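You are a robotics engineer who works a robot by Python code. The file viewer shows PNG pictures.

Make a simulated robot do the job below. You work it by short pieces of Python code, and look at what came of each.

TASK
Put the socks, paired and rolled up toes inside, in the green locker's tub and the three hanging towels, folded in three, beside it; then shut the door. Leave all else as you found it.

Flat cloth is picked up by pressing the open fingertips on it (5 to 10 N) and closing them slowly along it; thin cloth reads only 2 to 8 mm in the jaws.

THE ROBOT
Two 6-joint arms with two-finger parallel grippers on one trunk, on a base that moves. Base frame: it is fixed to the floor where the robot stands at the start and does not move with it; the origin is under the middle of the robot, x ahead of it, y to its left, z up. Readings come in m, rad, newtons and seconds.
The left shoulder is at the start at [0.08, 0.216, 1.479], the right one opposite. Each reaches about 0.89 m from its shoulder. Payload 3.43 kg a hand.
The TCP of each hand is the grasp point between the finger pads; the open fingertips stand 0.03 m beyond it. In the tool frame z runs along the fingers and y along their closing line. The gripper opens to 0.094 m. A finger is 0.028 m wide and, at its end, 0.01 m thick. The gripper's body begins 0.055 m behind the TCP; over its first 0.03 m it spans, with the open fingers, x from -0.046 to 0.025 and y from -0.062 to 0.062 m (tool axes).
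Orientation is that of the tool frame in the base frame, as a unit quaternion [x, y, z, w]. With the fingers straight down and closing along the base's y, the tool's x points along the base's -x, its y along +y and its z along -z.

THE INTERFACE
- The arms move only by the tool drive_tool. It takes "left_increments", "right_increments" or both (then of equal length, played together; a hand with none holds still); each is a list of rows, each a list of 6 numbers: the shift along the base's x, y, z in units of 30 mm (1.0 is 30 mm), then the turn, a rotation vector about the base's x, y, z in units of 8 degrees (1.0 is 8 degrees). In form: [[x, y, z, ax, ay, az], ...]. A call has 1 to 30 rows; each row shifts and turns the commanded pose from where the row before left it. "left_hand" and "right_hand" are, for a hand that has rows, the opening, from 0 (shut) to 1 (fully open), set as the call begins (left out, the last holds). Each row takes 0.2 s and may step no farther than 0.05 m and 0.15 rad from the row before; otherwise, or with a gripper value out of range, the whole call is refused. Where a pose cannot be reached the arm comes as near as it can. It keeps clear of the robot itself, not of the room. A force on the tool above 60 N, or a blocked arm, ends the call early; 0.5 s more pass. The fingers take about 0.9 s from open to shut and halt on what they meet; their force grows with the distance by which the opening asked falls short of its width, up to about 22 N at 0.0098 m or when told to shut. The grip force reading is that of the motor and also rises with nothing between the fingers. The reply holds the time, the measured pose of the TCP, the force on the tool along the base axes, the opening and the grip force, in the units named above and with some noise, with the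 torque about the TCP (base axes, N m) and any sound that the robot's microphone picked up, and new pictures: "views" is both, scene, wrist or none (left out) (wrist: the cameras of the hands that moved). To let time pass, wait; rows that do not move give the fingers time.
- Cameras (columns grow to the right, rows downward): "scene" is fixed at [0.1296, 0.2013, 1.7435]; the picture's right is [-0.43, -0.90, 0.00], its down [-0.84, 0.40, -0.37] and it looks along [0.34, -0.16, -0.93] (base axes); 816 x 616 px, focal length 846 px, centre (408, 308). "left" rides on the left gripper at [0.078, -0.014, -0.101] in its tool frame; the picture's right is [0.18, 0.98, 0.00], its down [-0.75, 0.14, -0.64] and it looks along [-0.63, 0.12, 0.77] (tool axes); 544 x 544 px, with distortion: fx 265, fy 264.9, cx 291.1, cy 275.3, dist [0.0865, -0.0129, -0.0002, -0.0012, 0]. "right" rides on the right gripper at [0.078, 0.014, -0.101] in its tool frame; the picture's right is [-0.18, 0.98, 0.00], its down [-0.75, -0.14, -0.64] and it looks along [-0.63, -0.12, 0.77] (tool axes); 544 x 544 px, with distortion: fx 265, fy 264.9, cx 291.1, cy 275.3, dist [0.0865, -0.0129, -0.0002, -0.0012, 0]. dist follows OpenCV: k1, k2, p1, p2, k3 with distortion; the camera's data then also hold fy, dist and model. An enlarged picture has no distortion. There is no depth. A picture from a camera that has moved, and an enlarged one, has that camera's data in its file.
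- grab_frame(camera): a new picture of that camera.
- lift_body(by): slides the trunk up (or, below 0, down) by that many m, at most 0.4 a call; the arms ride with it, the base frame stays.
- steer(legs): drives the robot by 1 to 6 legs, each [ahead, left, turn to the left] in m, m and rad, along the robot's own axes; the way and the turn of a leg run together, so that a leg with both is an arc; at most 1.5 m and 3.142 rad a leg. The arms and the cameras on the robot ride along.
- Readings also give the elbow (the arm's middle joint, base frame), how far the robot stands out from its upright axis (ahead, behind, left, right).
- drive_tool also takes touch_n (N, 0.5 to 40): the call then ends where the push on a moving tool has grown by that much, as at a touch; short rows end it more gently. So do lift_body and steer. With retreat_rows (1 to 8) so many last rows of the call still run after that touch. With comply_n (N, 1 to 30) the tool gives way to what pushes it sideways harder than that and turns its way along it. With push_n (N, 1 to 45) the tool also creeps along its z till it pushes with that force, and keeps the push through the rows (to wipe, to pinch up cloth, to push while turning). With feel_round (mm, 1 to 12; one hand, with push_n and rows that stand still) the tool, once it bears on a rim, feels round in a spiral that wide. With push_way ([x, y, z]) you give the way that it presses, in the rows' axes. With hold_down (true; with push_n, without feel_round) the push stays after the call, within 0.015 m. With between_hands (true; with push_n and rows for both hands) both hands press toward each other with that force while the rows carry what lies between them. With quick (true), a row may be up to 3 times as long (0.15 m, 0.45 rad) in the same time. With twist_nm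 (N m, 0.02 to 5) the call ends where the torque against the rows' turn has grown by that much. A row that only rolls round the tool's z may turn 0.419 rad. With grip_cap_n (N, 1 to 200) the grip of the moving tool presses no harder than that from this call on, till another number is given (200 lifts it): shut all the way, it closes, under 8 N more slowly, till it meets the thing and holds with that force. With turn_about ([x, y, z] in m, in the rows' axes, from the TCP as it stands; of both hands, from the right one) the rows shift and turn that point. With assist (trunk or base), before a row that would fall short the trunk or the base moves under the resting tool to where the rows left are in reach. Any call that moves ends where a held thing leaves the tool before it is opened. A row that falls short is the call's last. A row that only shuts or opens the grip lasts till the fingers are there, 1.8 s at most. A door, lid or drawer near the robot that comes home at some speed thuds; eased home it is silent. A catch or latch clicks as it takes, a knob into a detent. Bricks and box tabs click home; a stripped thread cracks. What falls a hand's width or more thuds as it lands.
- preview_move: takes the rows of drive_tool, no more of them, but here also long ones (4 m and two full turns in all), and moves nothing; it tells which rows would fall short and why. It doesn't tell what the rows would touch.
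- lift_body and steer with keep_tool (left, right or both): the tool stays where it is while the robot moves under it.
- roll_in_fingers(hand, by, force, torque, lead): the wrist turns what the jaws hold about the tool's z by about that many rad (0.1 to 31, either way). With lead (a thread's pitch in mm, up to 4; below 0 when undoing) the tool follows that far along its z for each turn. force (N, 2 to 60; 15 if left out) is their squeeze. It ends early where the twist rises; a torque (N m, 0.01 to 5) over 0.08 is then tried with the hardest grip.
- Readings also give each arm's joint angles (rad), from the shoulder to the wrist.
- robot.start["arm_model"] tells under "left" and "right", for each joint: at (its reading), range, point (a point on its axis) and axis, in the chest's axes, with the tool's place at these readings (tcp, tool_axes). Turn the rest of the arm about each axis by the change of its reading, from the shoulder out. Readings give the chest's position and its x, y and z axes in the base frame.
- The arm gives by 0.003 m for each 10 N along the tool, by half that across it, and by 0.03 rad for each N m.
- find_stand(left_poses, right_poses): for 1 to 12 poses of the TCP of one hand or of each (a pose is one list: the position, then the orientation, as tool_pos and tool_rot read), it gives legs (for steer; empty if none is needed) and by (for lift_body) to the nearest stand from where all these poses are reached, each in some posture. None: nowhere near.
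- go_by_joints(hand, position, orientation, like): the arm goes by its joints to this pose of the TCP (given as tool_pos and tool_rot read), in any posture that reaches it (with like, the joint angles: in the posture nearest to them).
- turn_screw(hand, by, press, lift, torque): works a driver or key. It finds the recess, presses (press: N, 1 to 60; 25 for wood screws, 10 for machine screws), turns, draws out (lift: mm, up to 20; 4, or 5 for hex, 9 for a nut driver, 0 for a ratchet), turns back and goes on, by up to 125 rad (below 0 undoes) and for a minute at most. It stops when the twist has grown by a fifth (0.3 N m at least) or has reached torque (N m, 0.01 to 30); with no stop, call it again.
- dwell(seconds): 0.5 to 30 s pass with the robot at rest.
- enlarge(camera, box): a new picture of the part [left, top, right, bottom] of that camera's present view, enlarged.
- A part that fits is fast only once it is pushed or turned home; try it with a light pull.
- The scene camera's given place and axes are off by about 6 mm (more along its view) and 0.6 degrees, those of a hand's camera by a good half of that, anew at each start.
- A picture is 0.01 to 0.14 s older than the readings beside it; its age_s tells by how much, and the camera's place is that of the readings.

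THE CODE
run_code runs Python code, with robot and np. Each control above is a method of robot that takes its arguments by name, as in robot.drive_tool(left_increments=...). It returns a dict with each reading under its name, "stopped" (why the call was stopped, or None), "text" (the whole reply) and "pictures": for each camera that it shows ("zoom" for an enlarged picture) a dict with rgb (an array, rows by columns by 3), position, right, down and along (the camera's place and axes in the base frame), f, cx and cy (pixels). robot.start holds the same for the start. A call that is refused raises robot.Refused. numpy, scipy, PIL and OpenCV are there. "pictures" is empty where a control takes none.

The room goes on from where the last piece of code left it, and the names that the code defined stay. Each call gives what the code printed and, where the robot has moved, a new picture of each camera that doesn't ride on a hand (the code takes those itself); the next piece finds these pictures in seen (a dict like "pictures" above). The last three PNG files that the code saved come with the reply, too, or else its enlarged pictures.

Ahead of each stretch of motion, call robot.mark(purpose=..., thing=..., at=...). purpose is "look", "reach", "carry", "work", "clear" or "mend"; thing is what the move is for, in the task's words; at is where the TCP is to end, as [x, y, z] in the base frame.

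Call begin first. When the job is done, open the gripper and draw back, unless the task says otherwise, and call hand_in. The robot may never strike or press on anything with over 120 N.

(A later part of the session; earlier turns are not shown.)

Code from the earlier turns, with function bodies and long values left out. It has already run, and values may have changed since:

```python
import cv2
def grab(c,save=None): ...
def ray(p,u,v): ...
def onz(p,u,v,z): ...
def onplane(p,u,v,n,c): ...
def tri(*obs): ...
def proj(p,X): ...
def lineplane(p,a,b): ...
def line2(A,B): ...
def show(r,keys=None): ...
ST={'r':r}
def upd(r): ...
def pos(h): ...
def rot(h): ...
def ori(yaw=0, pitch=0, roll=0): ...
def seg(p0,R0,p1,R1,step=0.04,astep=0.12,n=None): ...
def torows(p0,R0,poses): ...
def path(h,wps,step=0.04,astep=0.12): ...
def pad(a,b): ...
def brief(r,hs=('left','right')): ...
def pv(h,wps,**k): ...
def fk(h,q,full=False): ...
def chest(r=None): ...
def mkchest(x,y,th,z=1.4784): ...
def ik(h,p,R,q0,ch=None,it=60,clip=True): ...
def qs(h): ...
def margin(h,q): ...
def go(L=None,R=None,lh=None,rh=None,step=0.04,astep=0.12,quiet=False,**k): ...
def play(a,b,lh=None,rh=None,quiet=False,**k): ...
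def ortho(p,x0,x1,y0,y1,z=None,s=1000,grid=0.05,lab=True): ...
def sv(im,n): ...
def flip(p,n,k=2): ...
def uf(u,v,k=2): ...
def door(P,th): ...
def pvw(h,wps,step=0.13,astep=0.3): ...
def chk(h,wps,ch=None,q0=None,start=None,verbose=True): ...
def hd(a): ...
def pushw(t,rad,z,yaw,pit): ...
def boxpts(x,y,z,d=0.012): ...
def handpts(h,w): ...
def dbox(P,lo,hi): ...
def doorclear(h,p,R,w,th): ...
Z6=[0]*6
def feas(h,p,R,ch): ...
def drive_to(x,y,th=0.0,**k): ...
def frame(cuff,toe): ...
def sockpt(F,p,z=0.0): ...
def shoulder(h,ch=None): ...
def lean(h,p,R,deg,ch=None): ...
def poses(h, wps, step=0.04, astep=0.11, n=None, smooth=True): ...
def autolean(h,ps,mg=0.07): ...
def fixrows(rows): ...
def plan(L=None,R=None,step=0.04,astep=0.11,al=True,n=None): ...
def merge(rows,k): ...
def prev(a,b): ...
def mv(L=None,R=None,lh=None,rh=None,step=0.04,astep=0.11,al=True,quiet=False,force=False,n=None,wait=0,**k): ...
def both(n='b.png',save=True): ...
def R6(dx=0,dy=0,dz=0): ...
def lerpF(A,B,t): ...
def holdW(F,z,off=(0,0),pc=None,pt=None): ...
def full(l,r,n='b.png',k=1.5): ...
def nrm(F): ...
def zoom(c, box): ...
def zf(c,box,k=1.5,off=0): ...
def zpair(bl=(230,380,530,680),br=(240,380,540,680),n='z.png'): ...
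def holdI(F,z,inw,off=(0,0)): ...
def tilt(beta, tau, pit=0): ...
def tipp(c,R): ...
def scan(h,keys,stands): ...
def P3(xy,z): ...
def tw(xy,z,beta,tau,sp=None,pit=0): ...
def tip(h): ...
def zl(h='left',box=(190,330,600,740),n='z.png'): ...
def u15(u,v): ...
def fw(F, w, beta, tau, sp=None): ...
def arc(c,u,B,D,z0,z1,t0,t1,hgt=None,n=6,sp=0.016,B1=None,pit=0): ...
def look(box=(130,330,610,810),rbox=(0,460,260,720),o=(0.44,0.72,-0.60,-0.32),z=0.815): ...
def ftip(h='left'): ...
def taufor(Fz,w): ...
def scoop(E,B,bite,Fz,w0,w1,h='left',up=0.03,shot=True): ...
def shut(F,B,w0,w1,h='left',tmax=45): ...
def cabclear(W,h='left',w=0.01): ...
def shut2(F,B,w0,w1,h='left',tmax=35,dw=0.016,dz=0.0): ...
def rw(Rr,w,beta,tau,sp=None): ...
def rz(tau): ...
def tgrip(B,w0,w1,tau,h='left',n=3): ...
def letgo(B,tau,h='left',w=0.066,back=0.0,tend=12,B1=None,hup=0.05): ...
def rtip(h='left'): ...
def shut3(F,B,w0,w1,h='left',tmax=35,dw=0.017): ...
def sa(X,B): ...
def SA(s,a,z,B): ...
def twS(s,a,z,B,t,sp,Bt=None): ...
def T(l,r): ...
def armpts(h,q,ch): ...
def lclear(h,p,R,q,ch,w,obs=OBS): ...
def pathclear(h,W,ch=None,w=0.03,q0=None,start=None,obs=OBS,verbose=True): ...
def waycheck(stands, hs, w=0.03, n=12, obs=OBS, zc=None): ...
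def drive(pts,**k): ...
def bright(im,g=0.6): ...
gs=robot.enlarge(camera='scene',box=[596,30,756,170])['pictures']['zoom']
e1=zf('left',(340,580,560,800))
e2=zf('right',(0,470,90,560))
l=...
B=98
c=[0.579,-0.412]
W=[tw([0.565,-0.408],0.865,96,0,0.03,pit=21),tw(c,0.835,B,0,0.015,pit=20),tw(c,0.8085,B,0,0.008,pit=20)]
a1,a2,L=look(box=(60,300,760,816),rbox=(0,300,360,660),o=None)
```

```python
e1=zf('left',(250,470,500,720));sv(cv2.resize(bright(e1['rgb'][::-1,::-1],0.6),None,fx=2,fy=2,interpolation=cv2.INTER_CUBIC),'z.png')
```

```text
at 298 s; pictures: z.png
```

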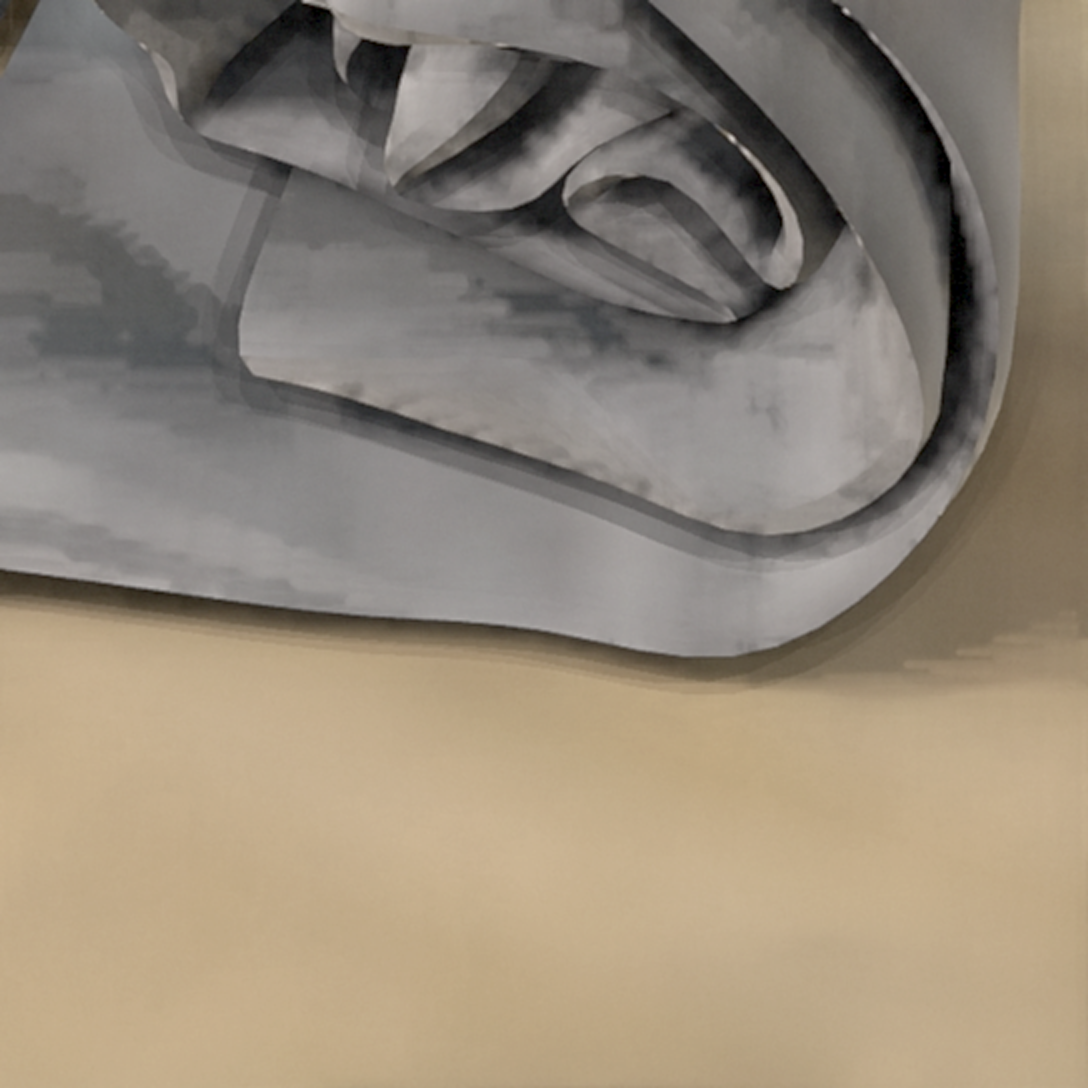

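```python
robot.mark(purpose='carry',thing='grey socks',at=[0.60,0.315,0.855])
r=play([[0,0,-0.001/0.03,0,0,0],Z6],None,lh=0.0,grip_cap_n=15)
print(r['left_gripper_width'],r['left_grip_force'])
bx,by,_=ST['r']['robot x, y, heading']
CAR=tw([bx+0.42,by+0.265],0.915,92,0,pit=28)
W=[tw([0.578,-0.412],0.83,98,0,0.008,pit=20),tw([0.565,-0.405],0.885,95,0,0.03,pit=24),CAR]
if r['left_gripper_width']<0.045:
    mv(L=W,al=False,wait=2)
a1,a2,L=look(box=(60,300,760,816),rbox=(0,300,360,660),o=None)
gs=robot.enlarge(camera='scene',box=[636,20,816,170])['pictures']['zoom'];sv(gs['rgb'],'s.png')
```

```text
t 299.3 stopped: None base [0.1066, -0.6564, -0.002] trunk [-0.69, 0.15]
  left [0.5678, -0.4125, 0.8355] [-0.068, 0.982, 0.013, 0.174] F [0.7, -0.5, -1.1] w 0.0665 g 0.6 q [0.058, -0.122, 0.0, 1.915, -0.03, -1.443, 0.08] elb [0.181, -0.441, 0.995]
   ["left joints allow a turn about the tool's z of: [2.967, -2.793]"]
0.0665 0.6
at 300 s; pictures: scene, z1.png, s.png
```

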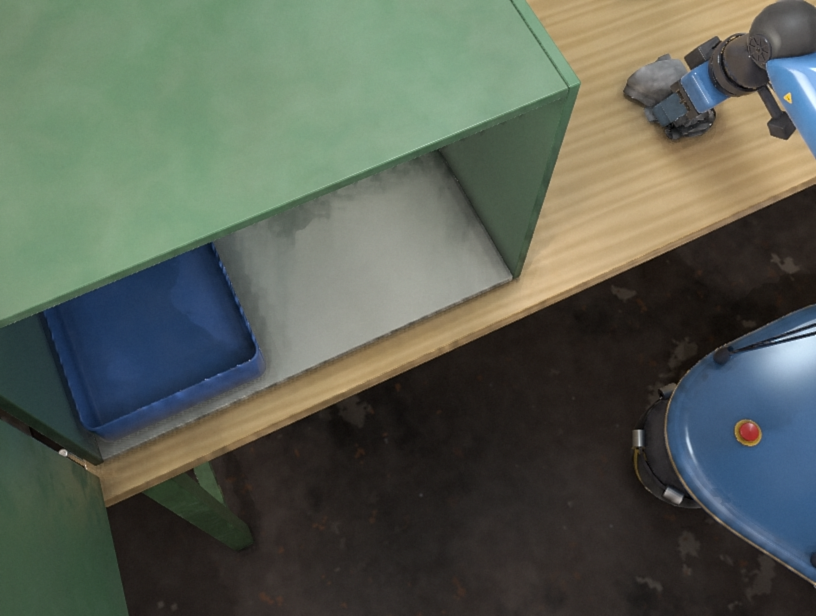

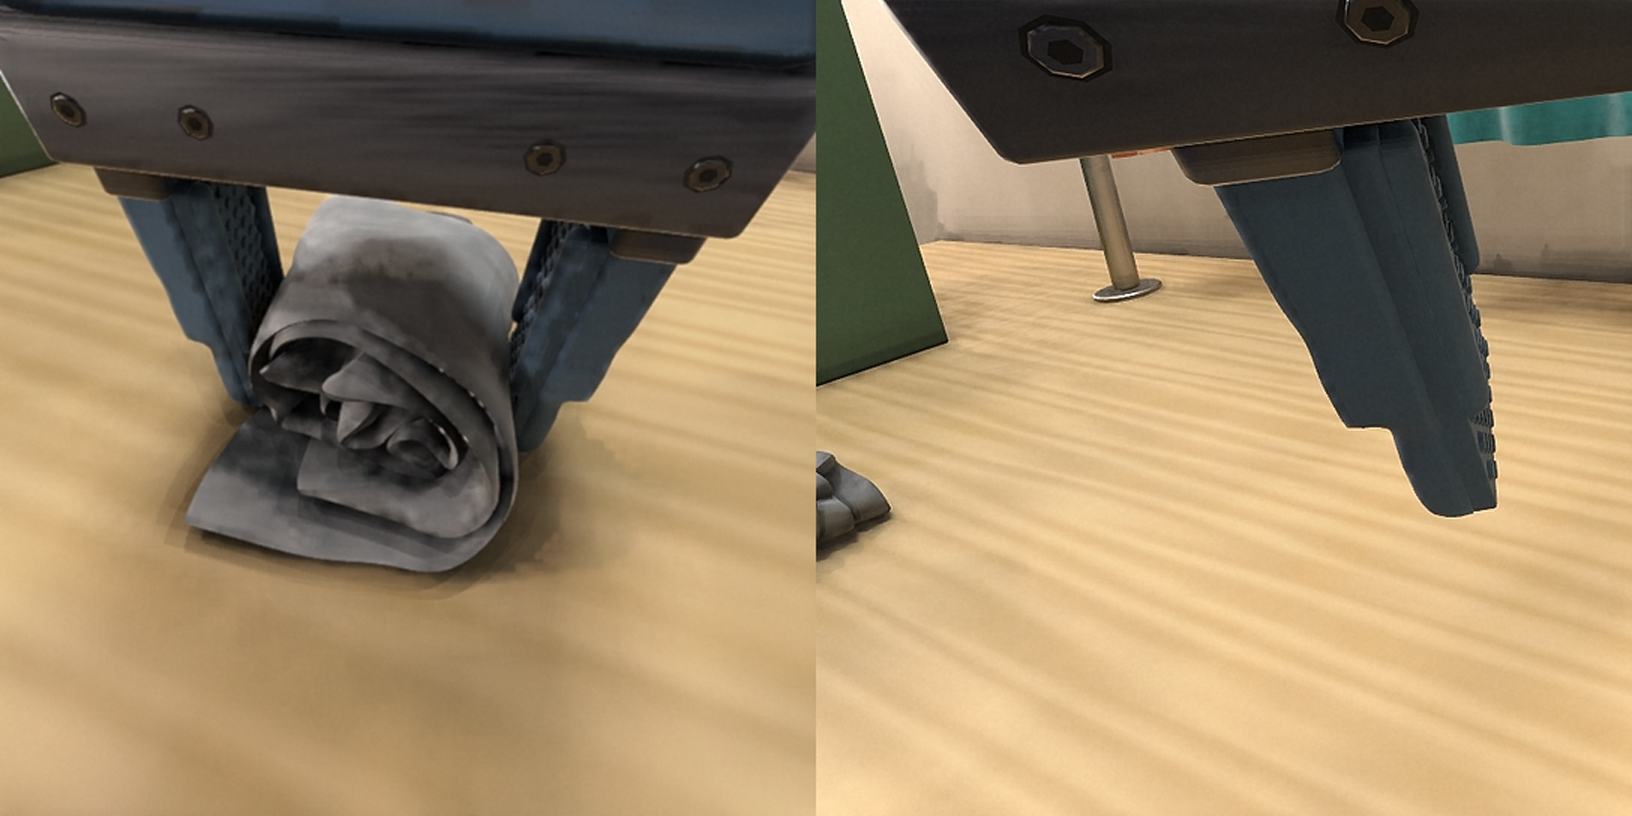

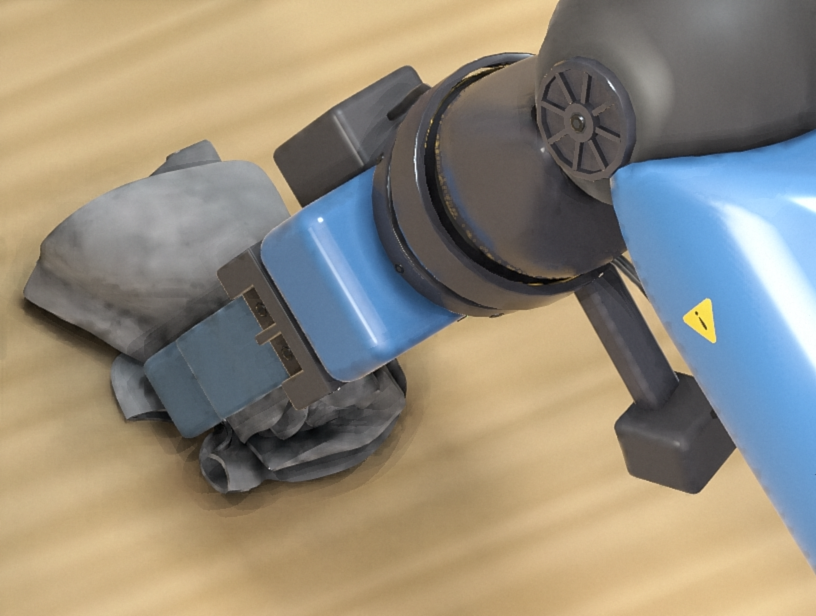

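```python
r=play([Z6]*3,None)
print(r['left_gripper_width'],r['left_grip_force'])
if r['left_gripper_width']<0.04:
    mv(L=W,al=False,wait=1)
a1,a2,L=look(box=(60,300,760,816),rbox=(0,300,360,660),o=None)
gs=robot.enlarge(camera='scene',box=[636,20,816,170])['pictures']['zoom'];sv(gs['rgb'],'s.png')
```

```text
t 301.8 stopped: None base [0.1066, -0.6564, -0.002] trunk [-0.69, 0.15]
  left [0.5682, -0.4132, 0.8364] [-0.068, 0.982, 0.015, 0.173] F [0.4, 0.7, 0.2] w 0.0205 g 13.1 q [0.052, -0.12, 0.0, 1.915, -0.035, -1.449, 0.084] elb [0.182, -0.441, 0.995]
   ["left joints allow a turn about the tool's z of: [2.967, -2.793]"]
0.0205 13.1
t 304.2 stopped: None base [0.1066, -0.6565, -0.002] trunk [-0.69, 0.15]
  left [0.5118, -0.3912, 0.9412] [-0.017, 0.97, 0.003, 0.241] F [-0.3, 0.8, -0.6] w 0.0202 g 12.6 q [0.201, -0.276, 0.0, 2.354, 0.08, -1.599, -0.143] elb [0.127, -0.453, 1.0]
   ["left joints allow a turn about the tool's z of: [2.793, -3.142]"]
at 305 s; pictures: scene, z1.png, s.png
```

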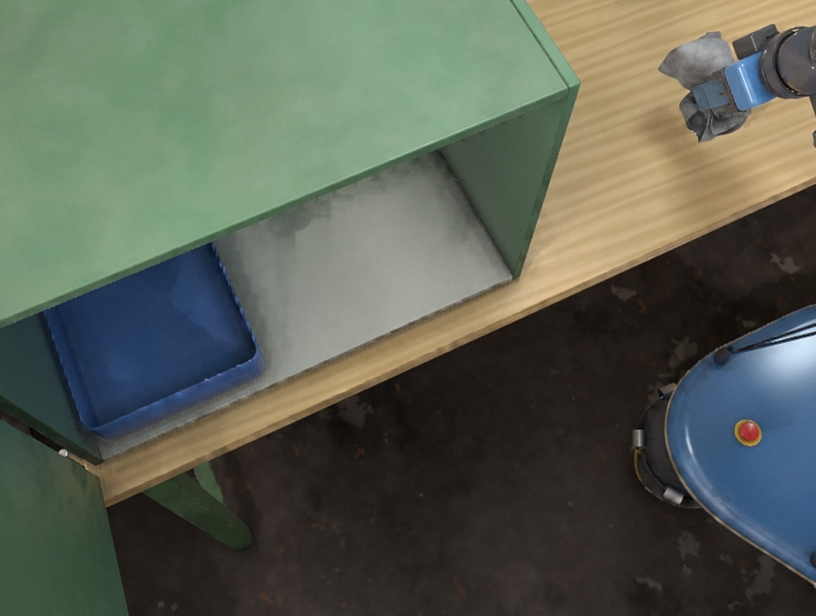

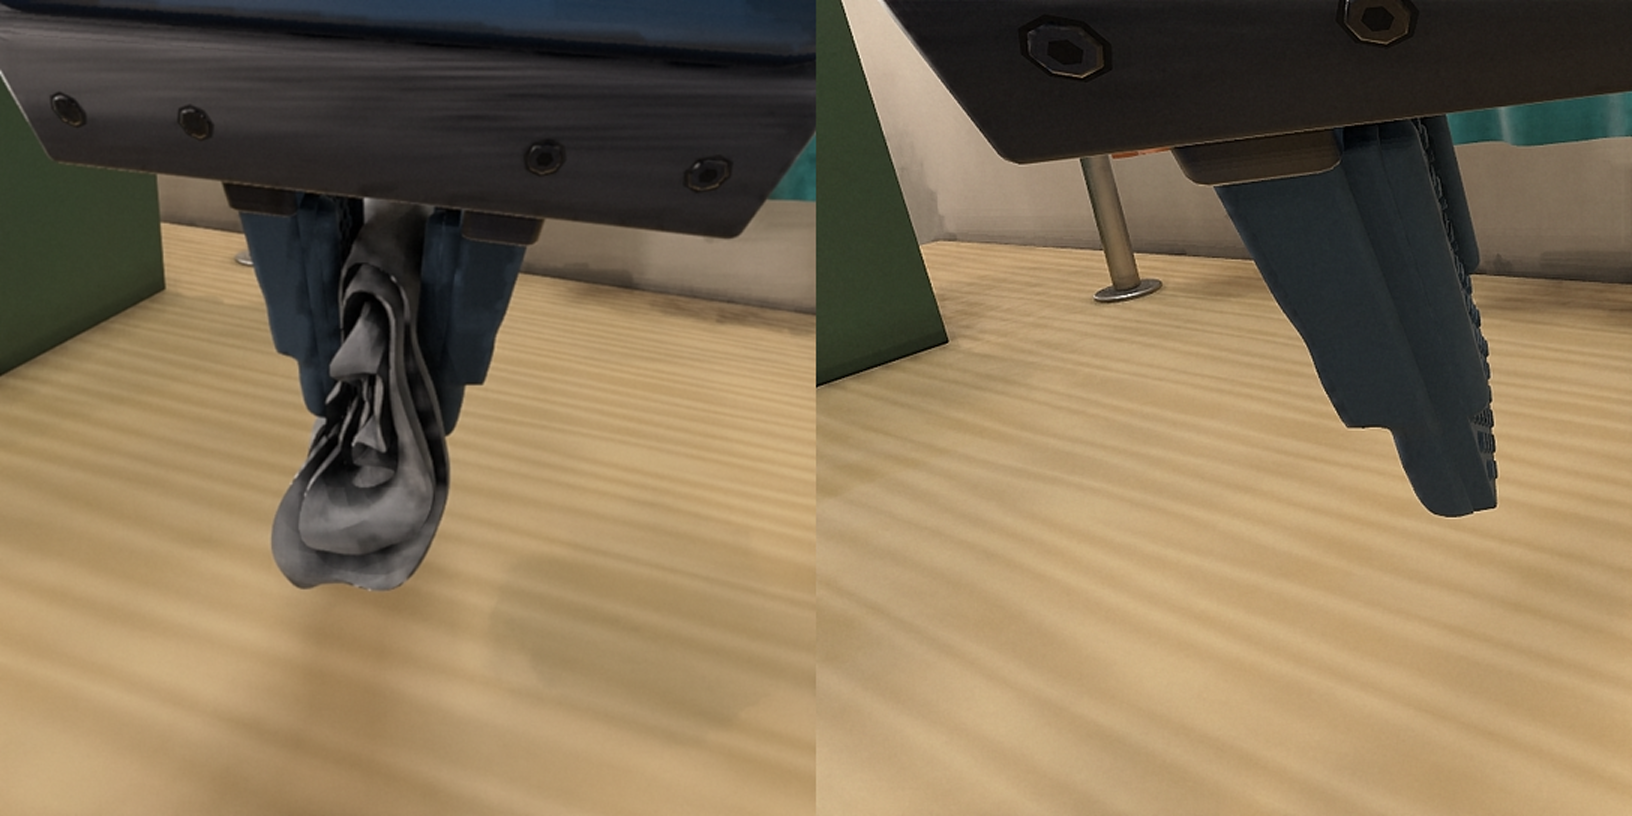

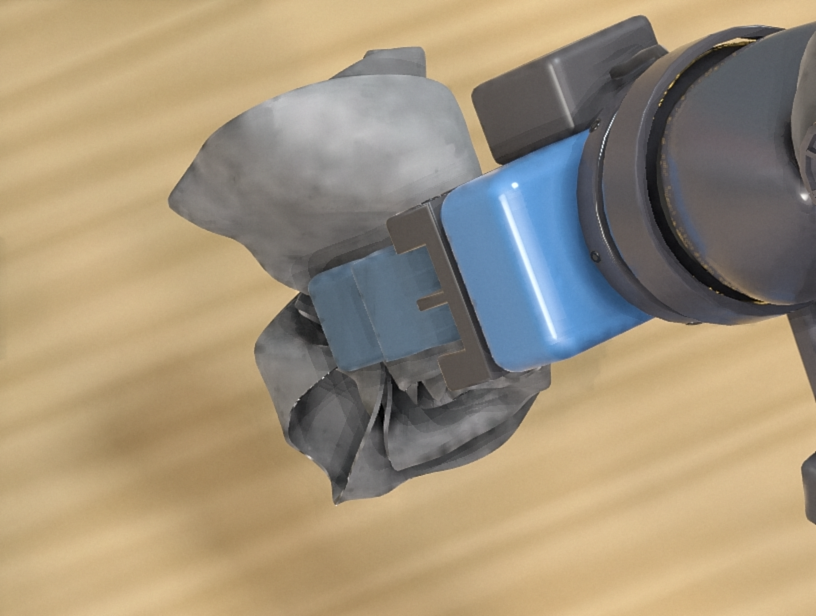

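```python
waycheck([(-0.11,-0.44,0),(0.06,0.02,0)],{h:(pos(h),rot(h),qs(h)) for h in('left','right')},n=25)
r=drive([(-0.11,-0.44),(0.06,0.02)])
l,rr=both(save=False);l2=dict(l);l2['rgb']=bright(l['rgb']);full(l2,rr)
W=[tw([0.545,0.30],0.916,90,0,0.03,pit=37),tw([0.595,0.312],0.885,90,0,0.025,pit=32),tw([0.606,0.315],0.855,90,0,0.015,pit=23),tw([0.606,0.315],0.836,90,0,0.008,pit=19)]
wq,qc=pathclear('left',W);print(wq)
```

```text
[-0.11 -0.44  0.  ] {'left': (np.float64(0.104), 'h-wallR'), 'right': (np.float64(0.61), 'h-wallR')} {'left': array([ 0.295, -0.174,  0.941]), 'right': array([ 0.333, -0.756,  0.999])}
[0.06 0.02 0.  ] {'left': (np.float64(0.038), 'f-tubF'), 'right': (np.float64(0.13), 'h-wallR')} {'left': array([0.465, 0.286, 0.941]), 'right': array([ 0.503, -0.296,  0.999])}
t 309.8 stopped: None base [0.0613, 0.0229, -0.004] trunk [-0.69, 0.15]
  left [0.4706, 0.2831, 0.9418] [-0.013, 0.97, 0.003, 0.242] F [-0.5, 0.2, -2.6] w 0.0202 g 12.5 q [0.201, -0.276, 0.0, 2.354, 0.08, -1.599, -0.143] elb [0.085, 0.226, 1.0]
  right [0.5027, -0.2999, 0.9986] [-0.283, 0.908, 0.089, 0.294] F [-0.1, -0.2, 2.5] w 0.0513 g 0.0 q [0.576, 0.01, 0.0, 2.232, 0.607, -1.908, -0.883] elb [0.178, -0.216, 0.997]
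l [0.527 0.3   0.94 ] clear (np.float64(0.02), 'fa-top') err 0.0000 marg 0.27 j3 ec 0.207 [ 0.25 -0.2   2.23  0.15 -1.4  -0.22]
l [0.579 0.312 0.91 ] clear (np.float64(0.002), 'h-top') err 0.0000 marg 0.45 j3 ec 0.227 [ 0.24 -0.03  2.    0.12 -1.42 -0.21]
l [0.594 0.315 0.883] clear (np.float64(0.017), 'h-top') err 0.0000 marg 0.49 j5 ec 0.257 [ 0.22  0.08  1.83  0.08 -1.52 -0.2 ]
l [0.596 0.315 0.864] clear (np.float64(0.041), 'h-top') err 0.0000 marg 0.47 j5 ec 0.278 [ 0.21  0.11  1.75  0.07 -1.53 -0.19]
(np.float64(0.002), 'h-top')
at 310 s; pictures: scene, b.png
```

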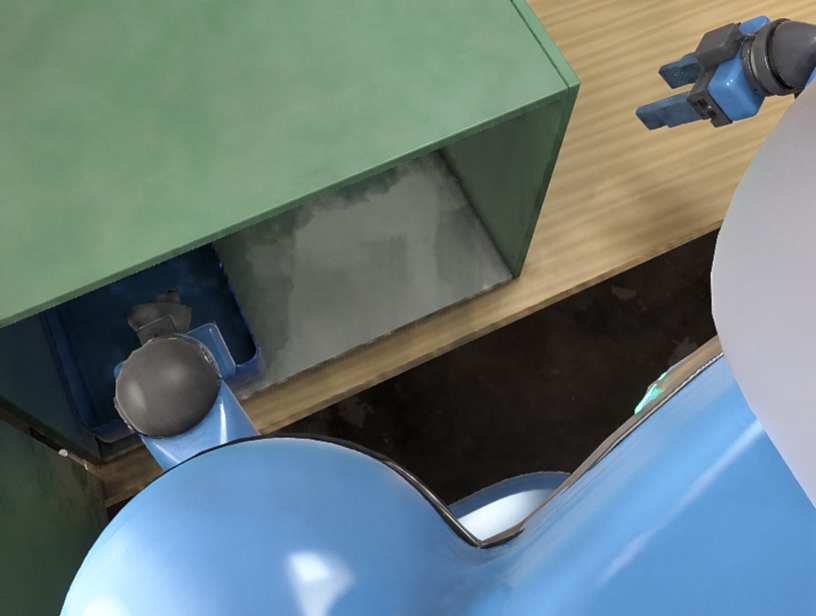

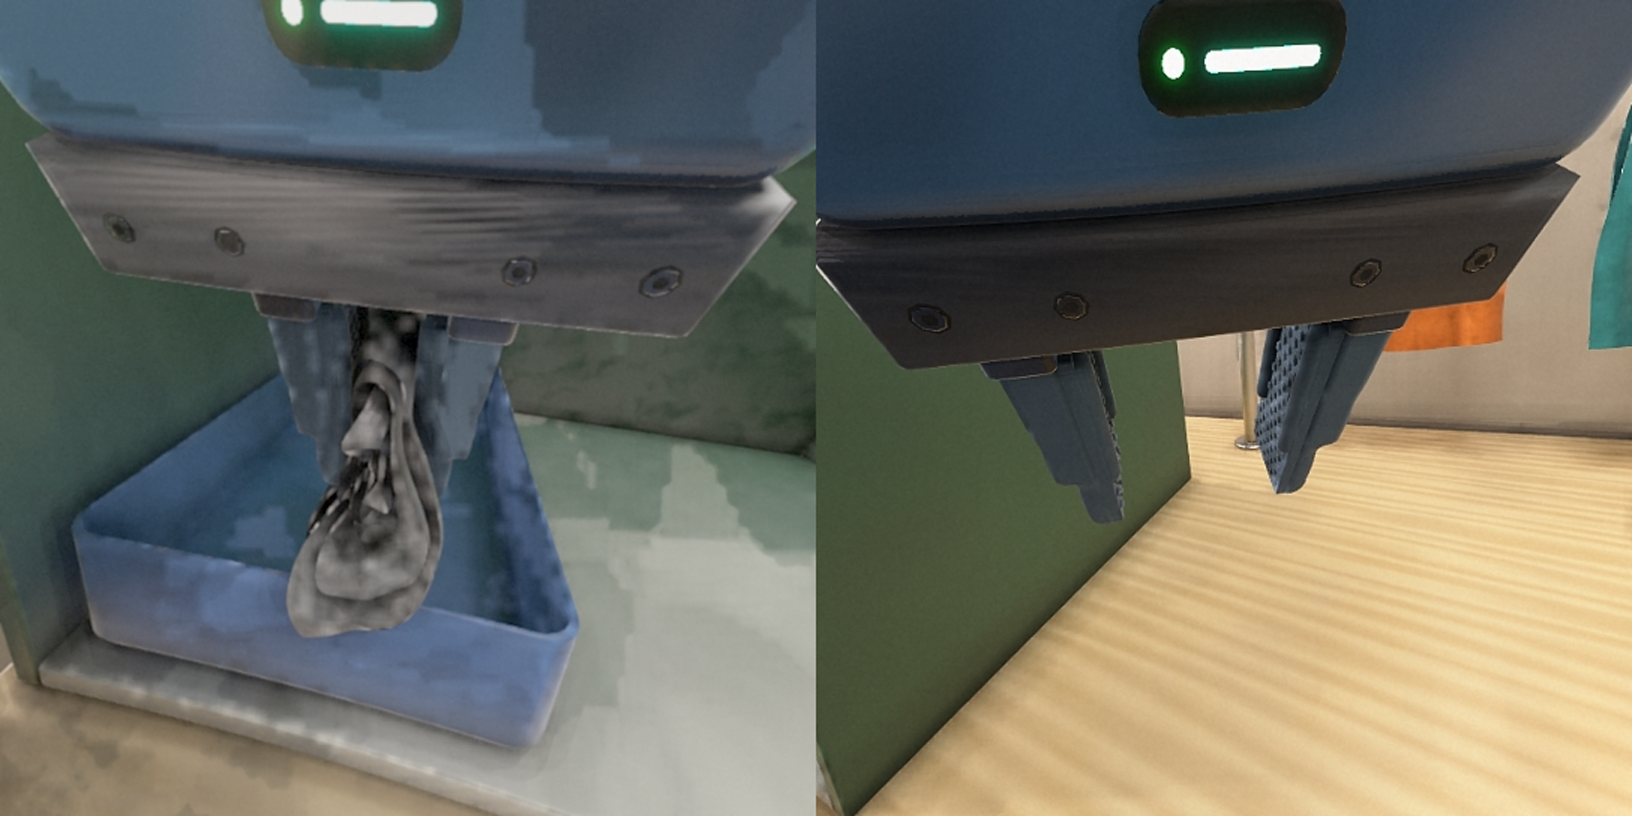

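```python
W=[tw([0.545,0.30],0.914,90,0,0.03,pit=38),tw([0.58,0.310],0.884,90,0,0.025,pit=35),tw([0.597,0.313],0.854,90,-3,0.015,pit=25),tw([0.598,0.315],0.832,90,-7,0.008,pit=19)]
wq,qc=pathclear('left',W);print(wq);assert wq[0]>0.009
r=mv(L=W,al=False)
a=zf('left',(100,330,700,816));sv(cv2.resize(bright(a['rgb'][::-1,::-1]),None,fx=1.5,fy=1.5,interpolation=cv2.INTER_CUBIC),'z0.png')
robot.mark(purpose='clear',thing='grey socks',at=[0.47,0.28,0.94])
W=[tw([0.598,0.315],0.835,90,-3,pit=19)];print(pathclear('left',W,w=0.094))
mv(L=W,lh=1.0,al=False,n=5,grip_cap_n=200)
a=zf('left',(100,330,700,816));sv(cv2.resize(bright(a['rgb'][::-1,::-1]),None,fx=1.5,fy=1.5,interpolation=cv2.INTER_CUBIC),'z.png')
```

```text
l [0.527 0.3   0.938] clear (np.float64(0.025), 'fa-top') err 0.0000 marg 0.27 j3 ec 0.206 [ 0.25 -0.21  2.22  0.15 -1.37 -0.23]
l [0.563 0.31  0.909] clear (np.float64(0.016), 'h-top') err 0.0000 marg 0.43 j3 ec 0.218 [ 0.25 -0.1   2.05  0.14 -1.35 -0.23]
l [0.584 0.314 0.881] clear (np.float64(0.02), 'h-top') err 0.0000 marg 0.52 j5 ec 0.245 [ 0.25  0.04  1.86  0.15 -1.49 -0.21]
l [0.588 0.318 0.86 ] clear (np.float64(0.019), 'h-wallL') err 0.0000 marg 0.46 j5 ec 0.271 [ 0.28  0.1   1.74  0.2  -1.55 -0.23]
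(np.float64(0.016), 'h-top')
t 311.9 stopped: None base [0.0615, 0.0231, -0.004] trunk [-0.69, 0.15]
  left [0.5894, 0.3204, 0.86] [-0.01, 0.984, -0.061, 0.166] F [-1.4, -0.8, 0.1] w 0.0201 g 11.7 q [0.284, 0.101, 0.0, 1.744, 0.202, -1.552, -0.23] elb [0.218, 0.258, 1.002]
   ["left joints allow a turn about the tool's z of: [2.793, -3.142]"]
l [0.588 0.316 0.863] clear (np.float64(0.022), 'f-tubL') err 0.0000 marg 0.46 j5 ec 0.275 [ 0.24  0.09  1.77  0.12 -1.55 -0.21]
((np.float64(0.022), 'f-tubL'), array([ 0.24  ,  0.0908,  0.    ,  1.7718,  0.1234, -1.5496, -0.2064]))
t 313.4 stopped: None base [0.0615, 0.0231, -0.004] trunk [-0.69, 0.15]
  left [0.5881, 0.3166, 0.8632] [-0.006, 0.986, -0.026, 0.164] F [-1.5, -0.3, -2.3] w 0.094 g 0.1 q [0.239, 0.091, 0.0, 1.772, 0.122, -1.552, -0.202] elb [0.215, 0.254, 1.001]
   ["left joints allow a turn about the tool's z of: [2.793, -3.142]"]
at 313 s; pictures: scene, z0.png, z.png
```

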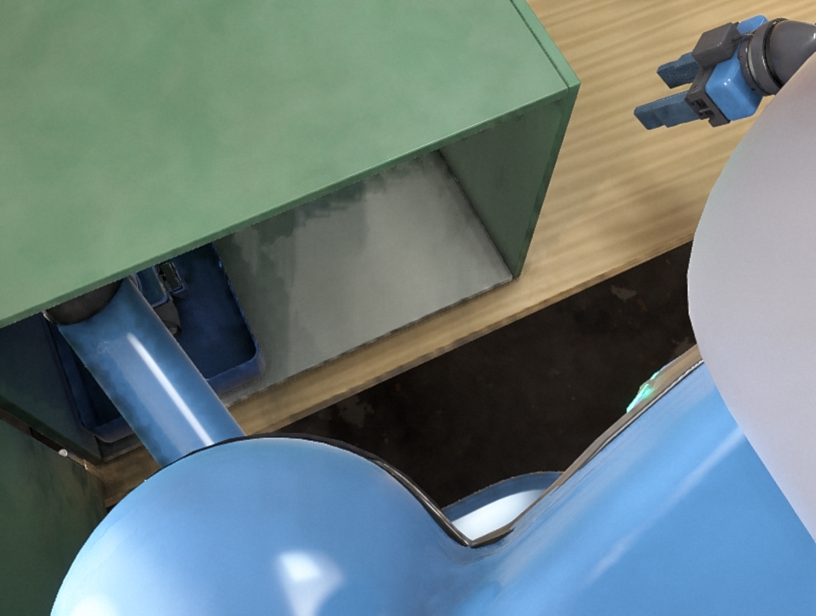

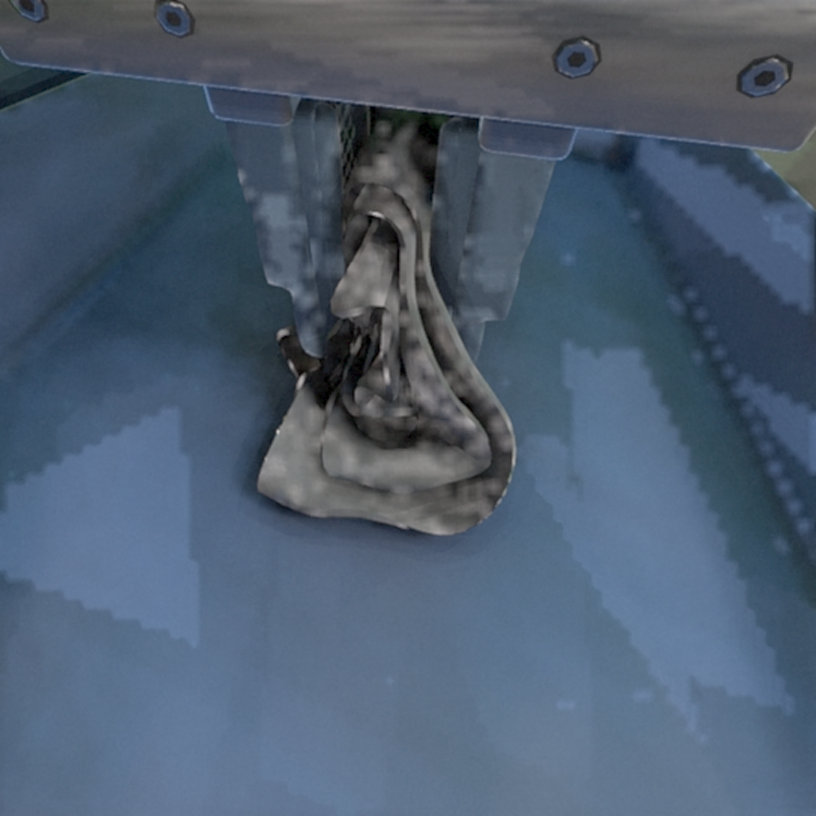

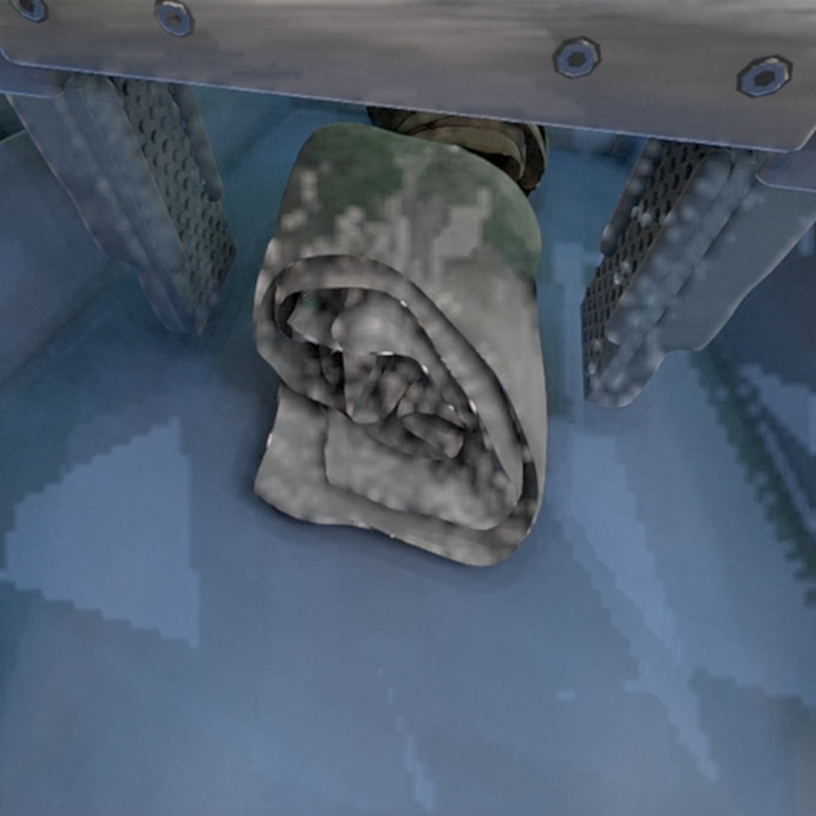

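```python
bx,by,_=ST['r']['robot x, y, heading']
W=[tw([0.585,0.313],0.862,90,0,0.02,pit=27),tw([0.55,0.305],0.895,90,0,0.03,pit=34),tw([bx+0.425,by+0.262],0.912,90,0,0.04,pit=34)]
wq,qc=pathclear('left',W,w=0.094);assert wq[0]>0.009
mv(L=W,al=False)
l,rr=both(save=False);l2=dict(l);l2['rgb']=bright(l['rgb']);full(l2,rr);LIN2=l
```

```text
l [0.571 0.313 0.889] clear (np.float64(0.024), 'f-tubR') err 0.0000 marg 0.50 j5 ec 0.247 [ 0.23 -0.02  1.95  0.1  -1.47 -0.21]
l [0.533 0.305 0.92 ] clear (np.float64(0.013), 'h-top') err 0.0000 marg 0.41 j3 ec 0.216 [ 0.25 -0.17  2.16  0.14 -1.41 -0.22]
l [0.47  0.285 0.937] clear (np.float64(0.029), 'f-tubR') err 0.0000 marg 0.21 j3 ec 0.195 [ 0.23 -0.35  2.36  0.12 -1.43 -0.2 ]
t 314.9 stopped: None base [0.0614, 0.0231, -0.004] trunk [-0.69, 0.15]
  left [0.4688, 0.2848, 0.937] [0.0, 0.957, 0.0, 0.292] F [-1.5, 0.8, -1.7] w 0.094 g 0.0 q [0.229, -0.351, 0.0, 2.36, 0.122, -1.431, -0.201] elb [0.059, 0.219, 1.006]
   ["left joints allow a turn about the tool's z of: [2.793, -3.142]"]
at 315 s; pictures: scene, b.png
```

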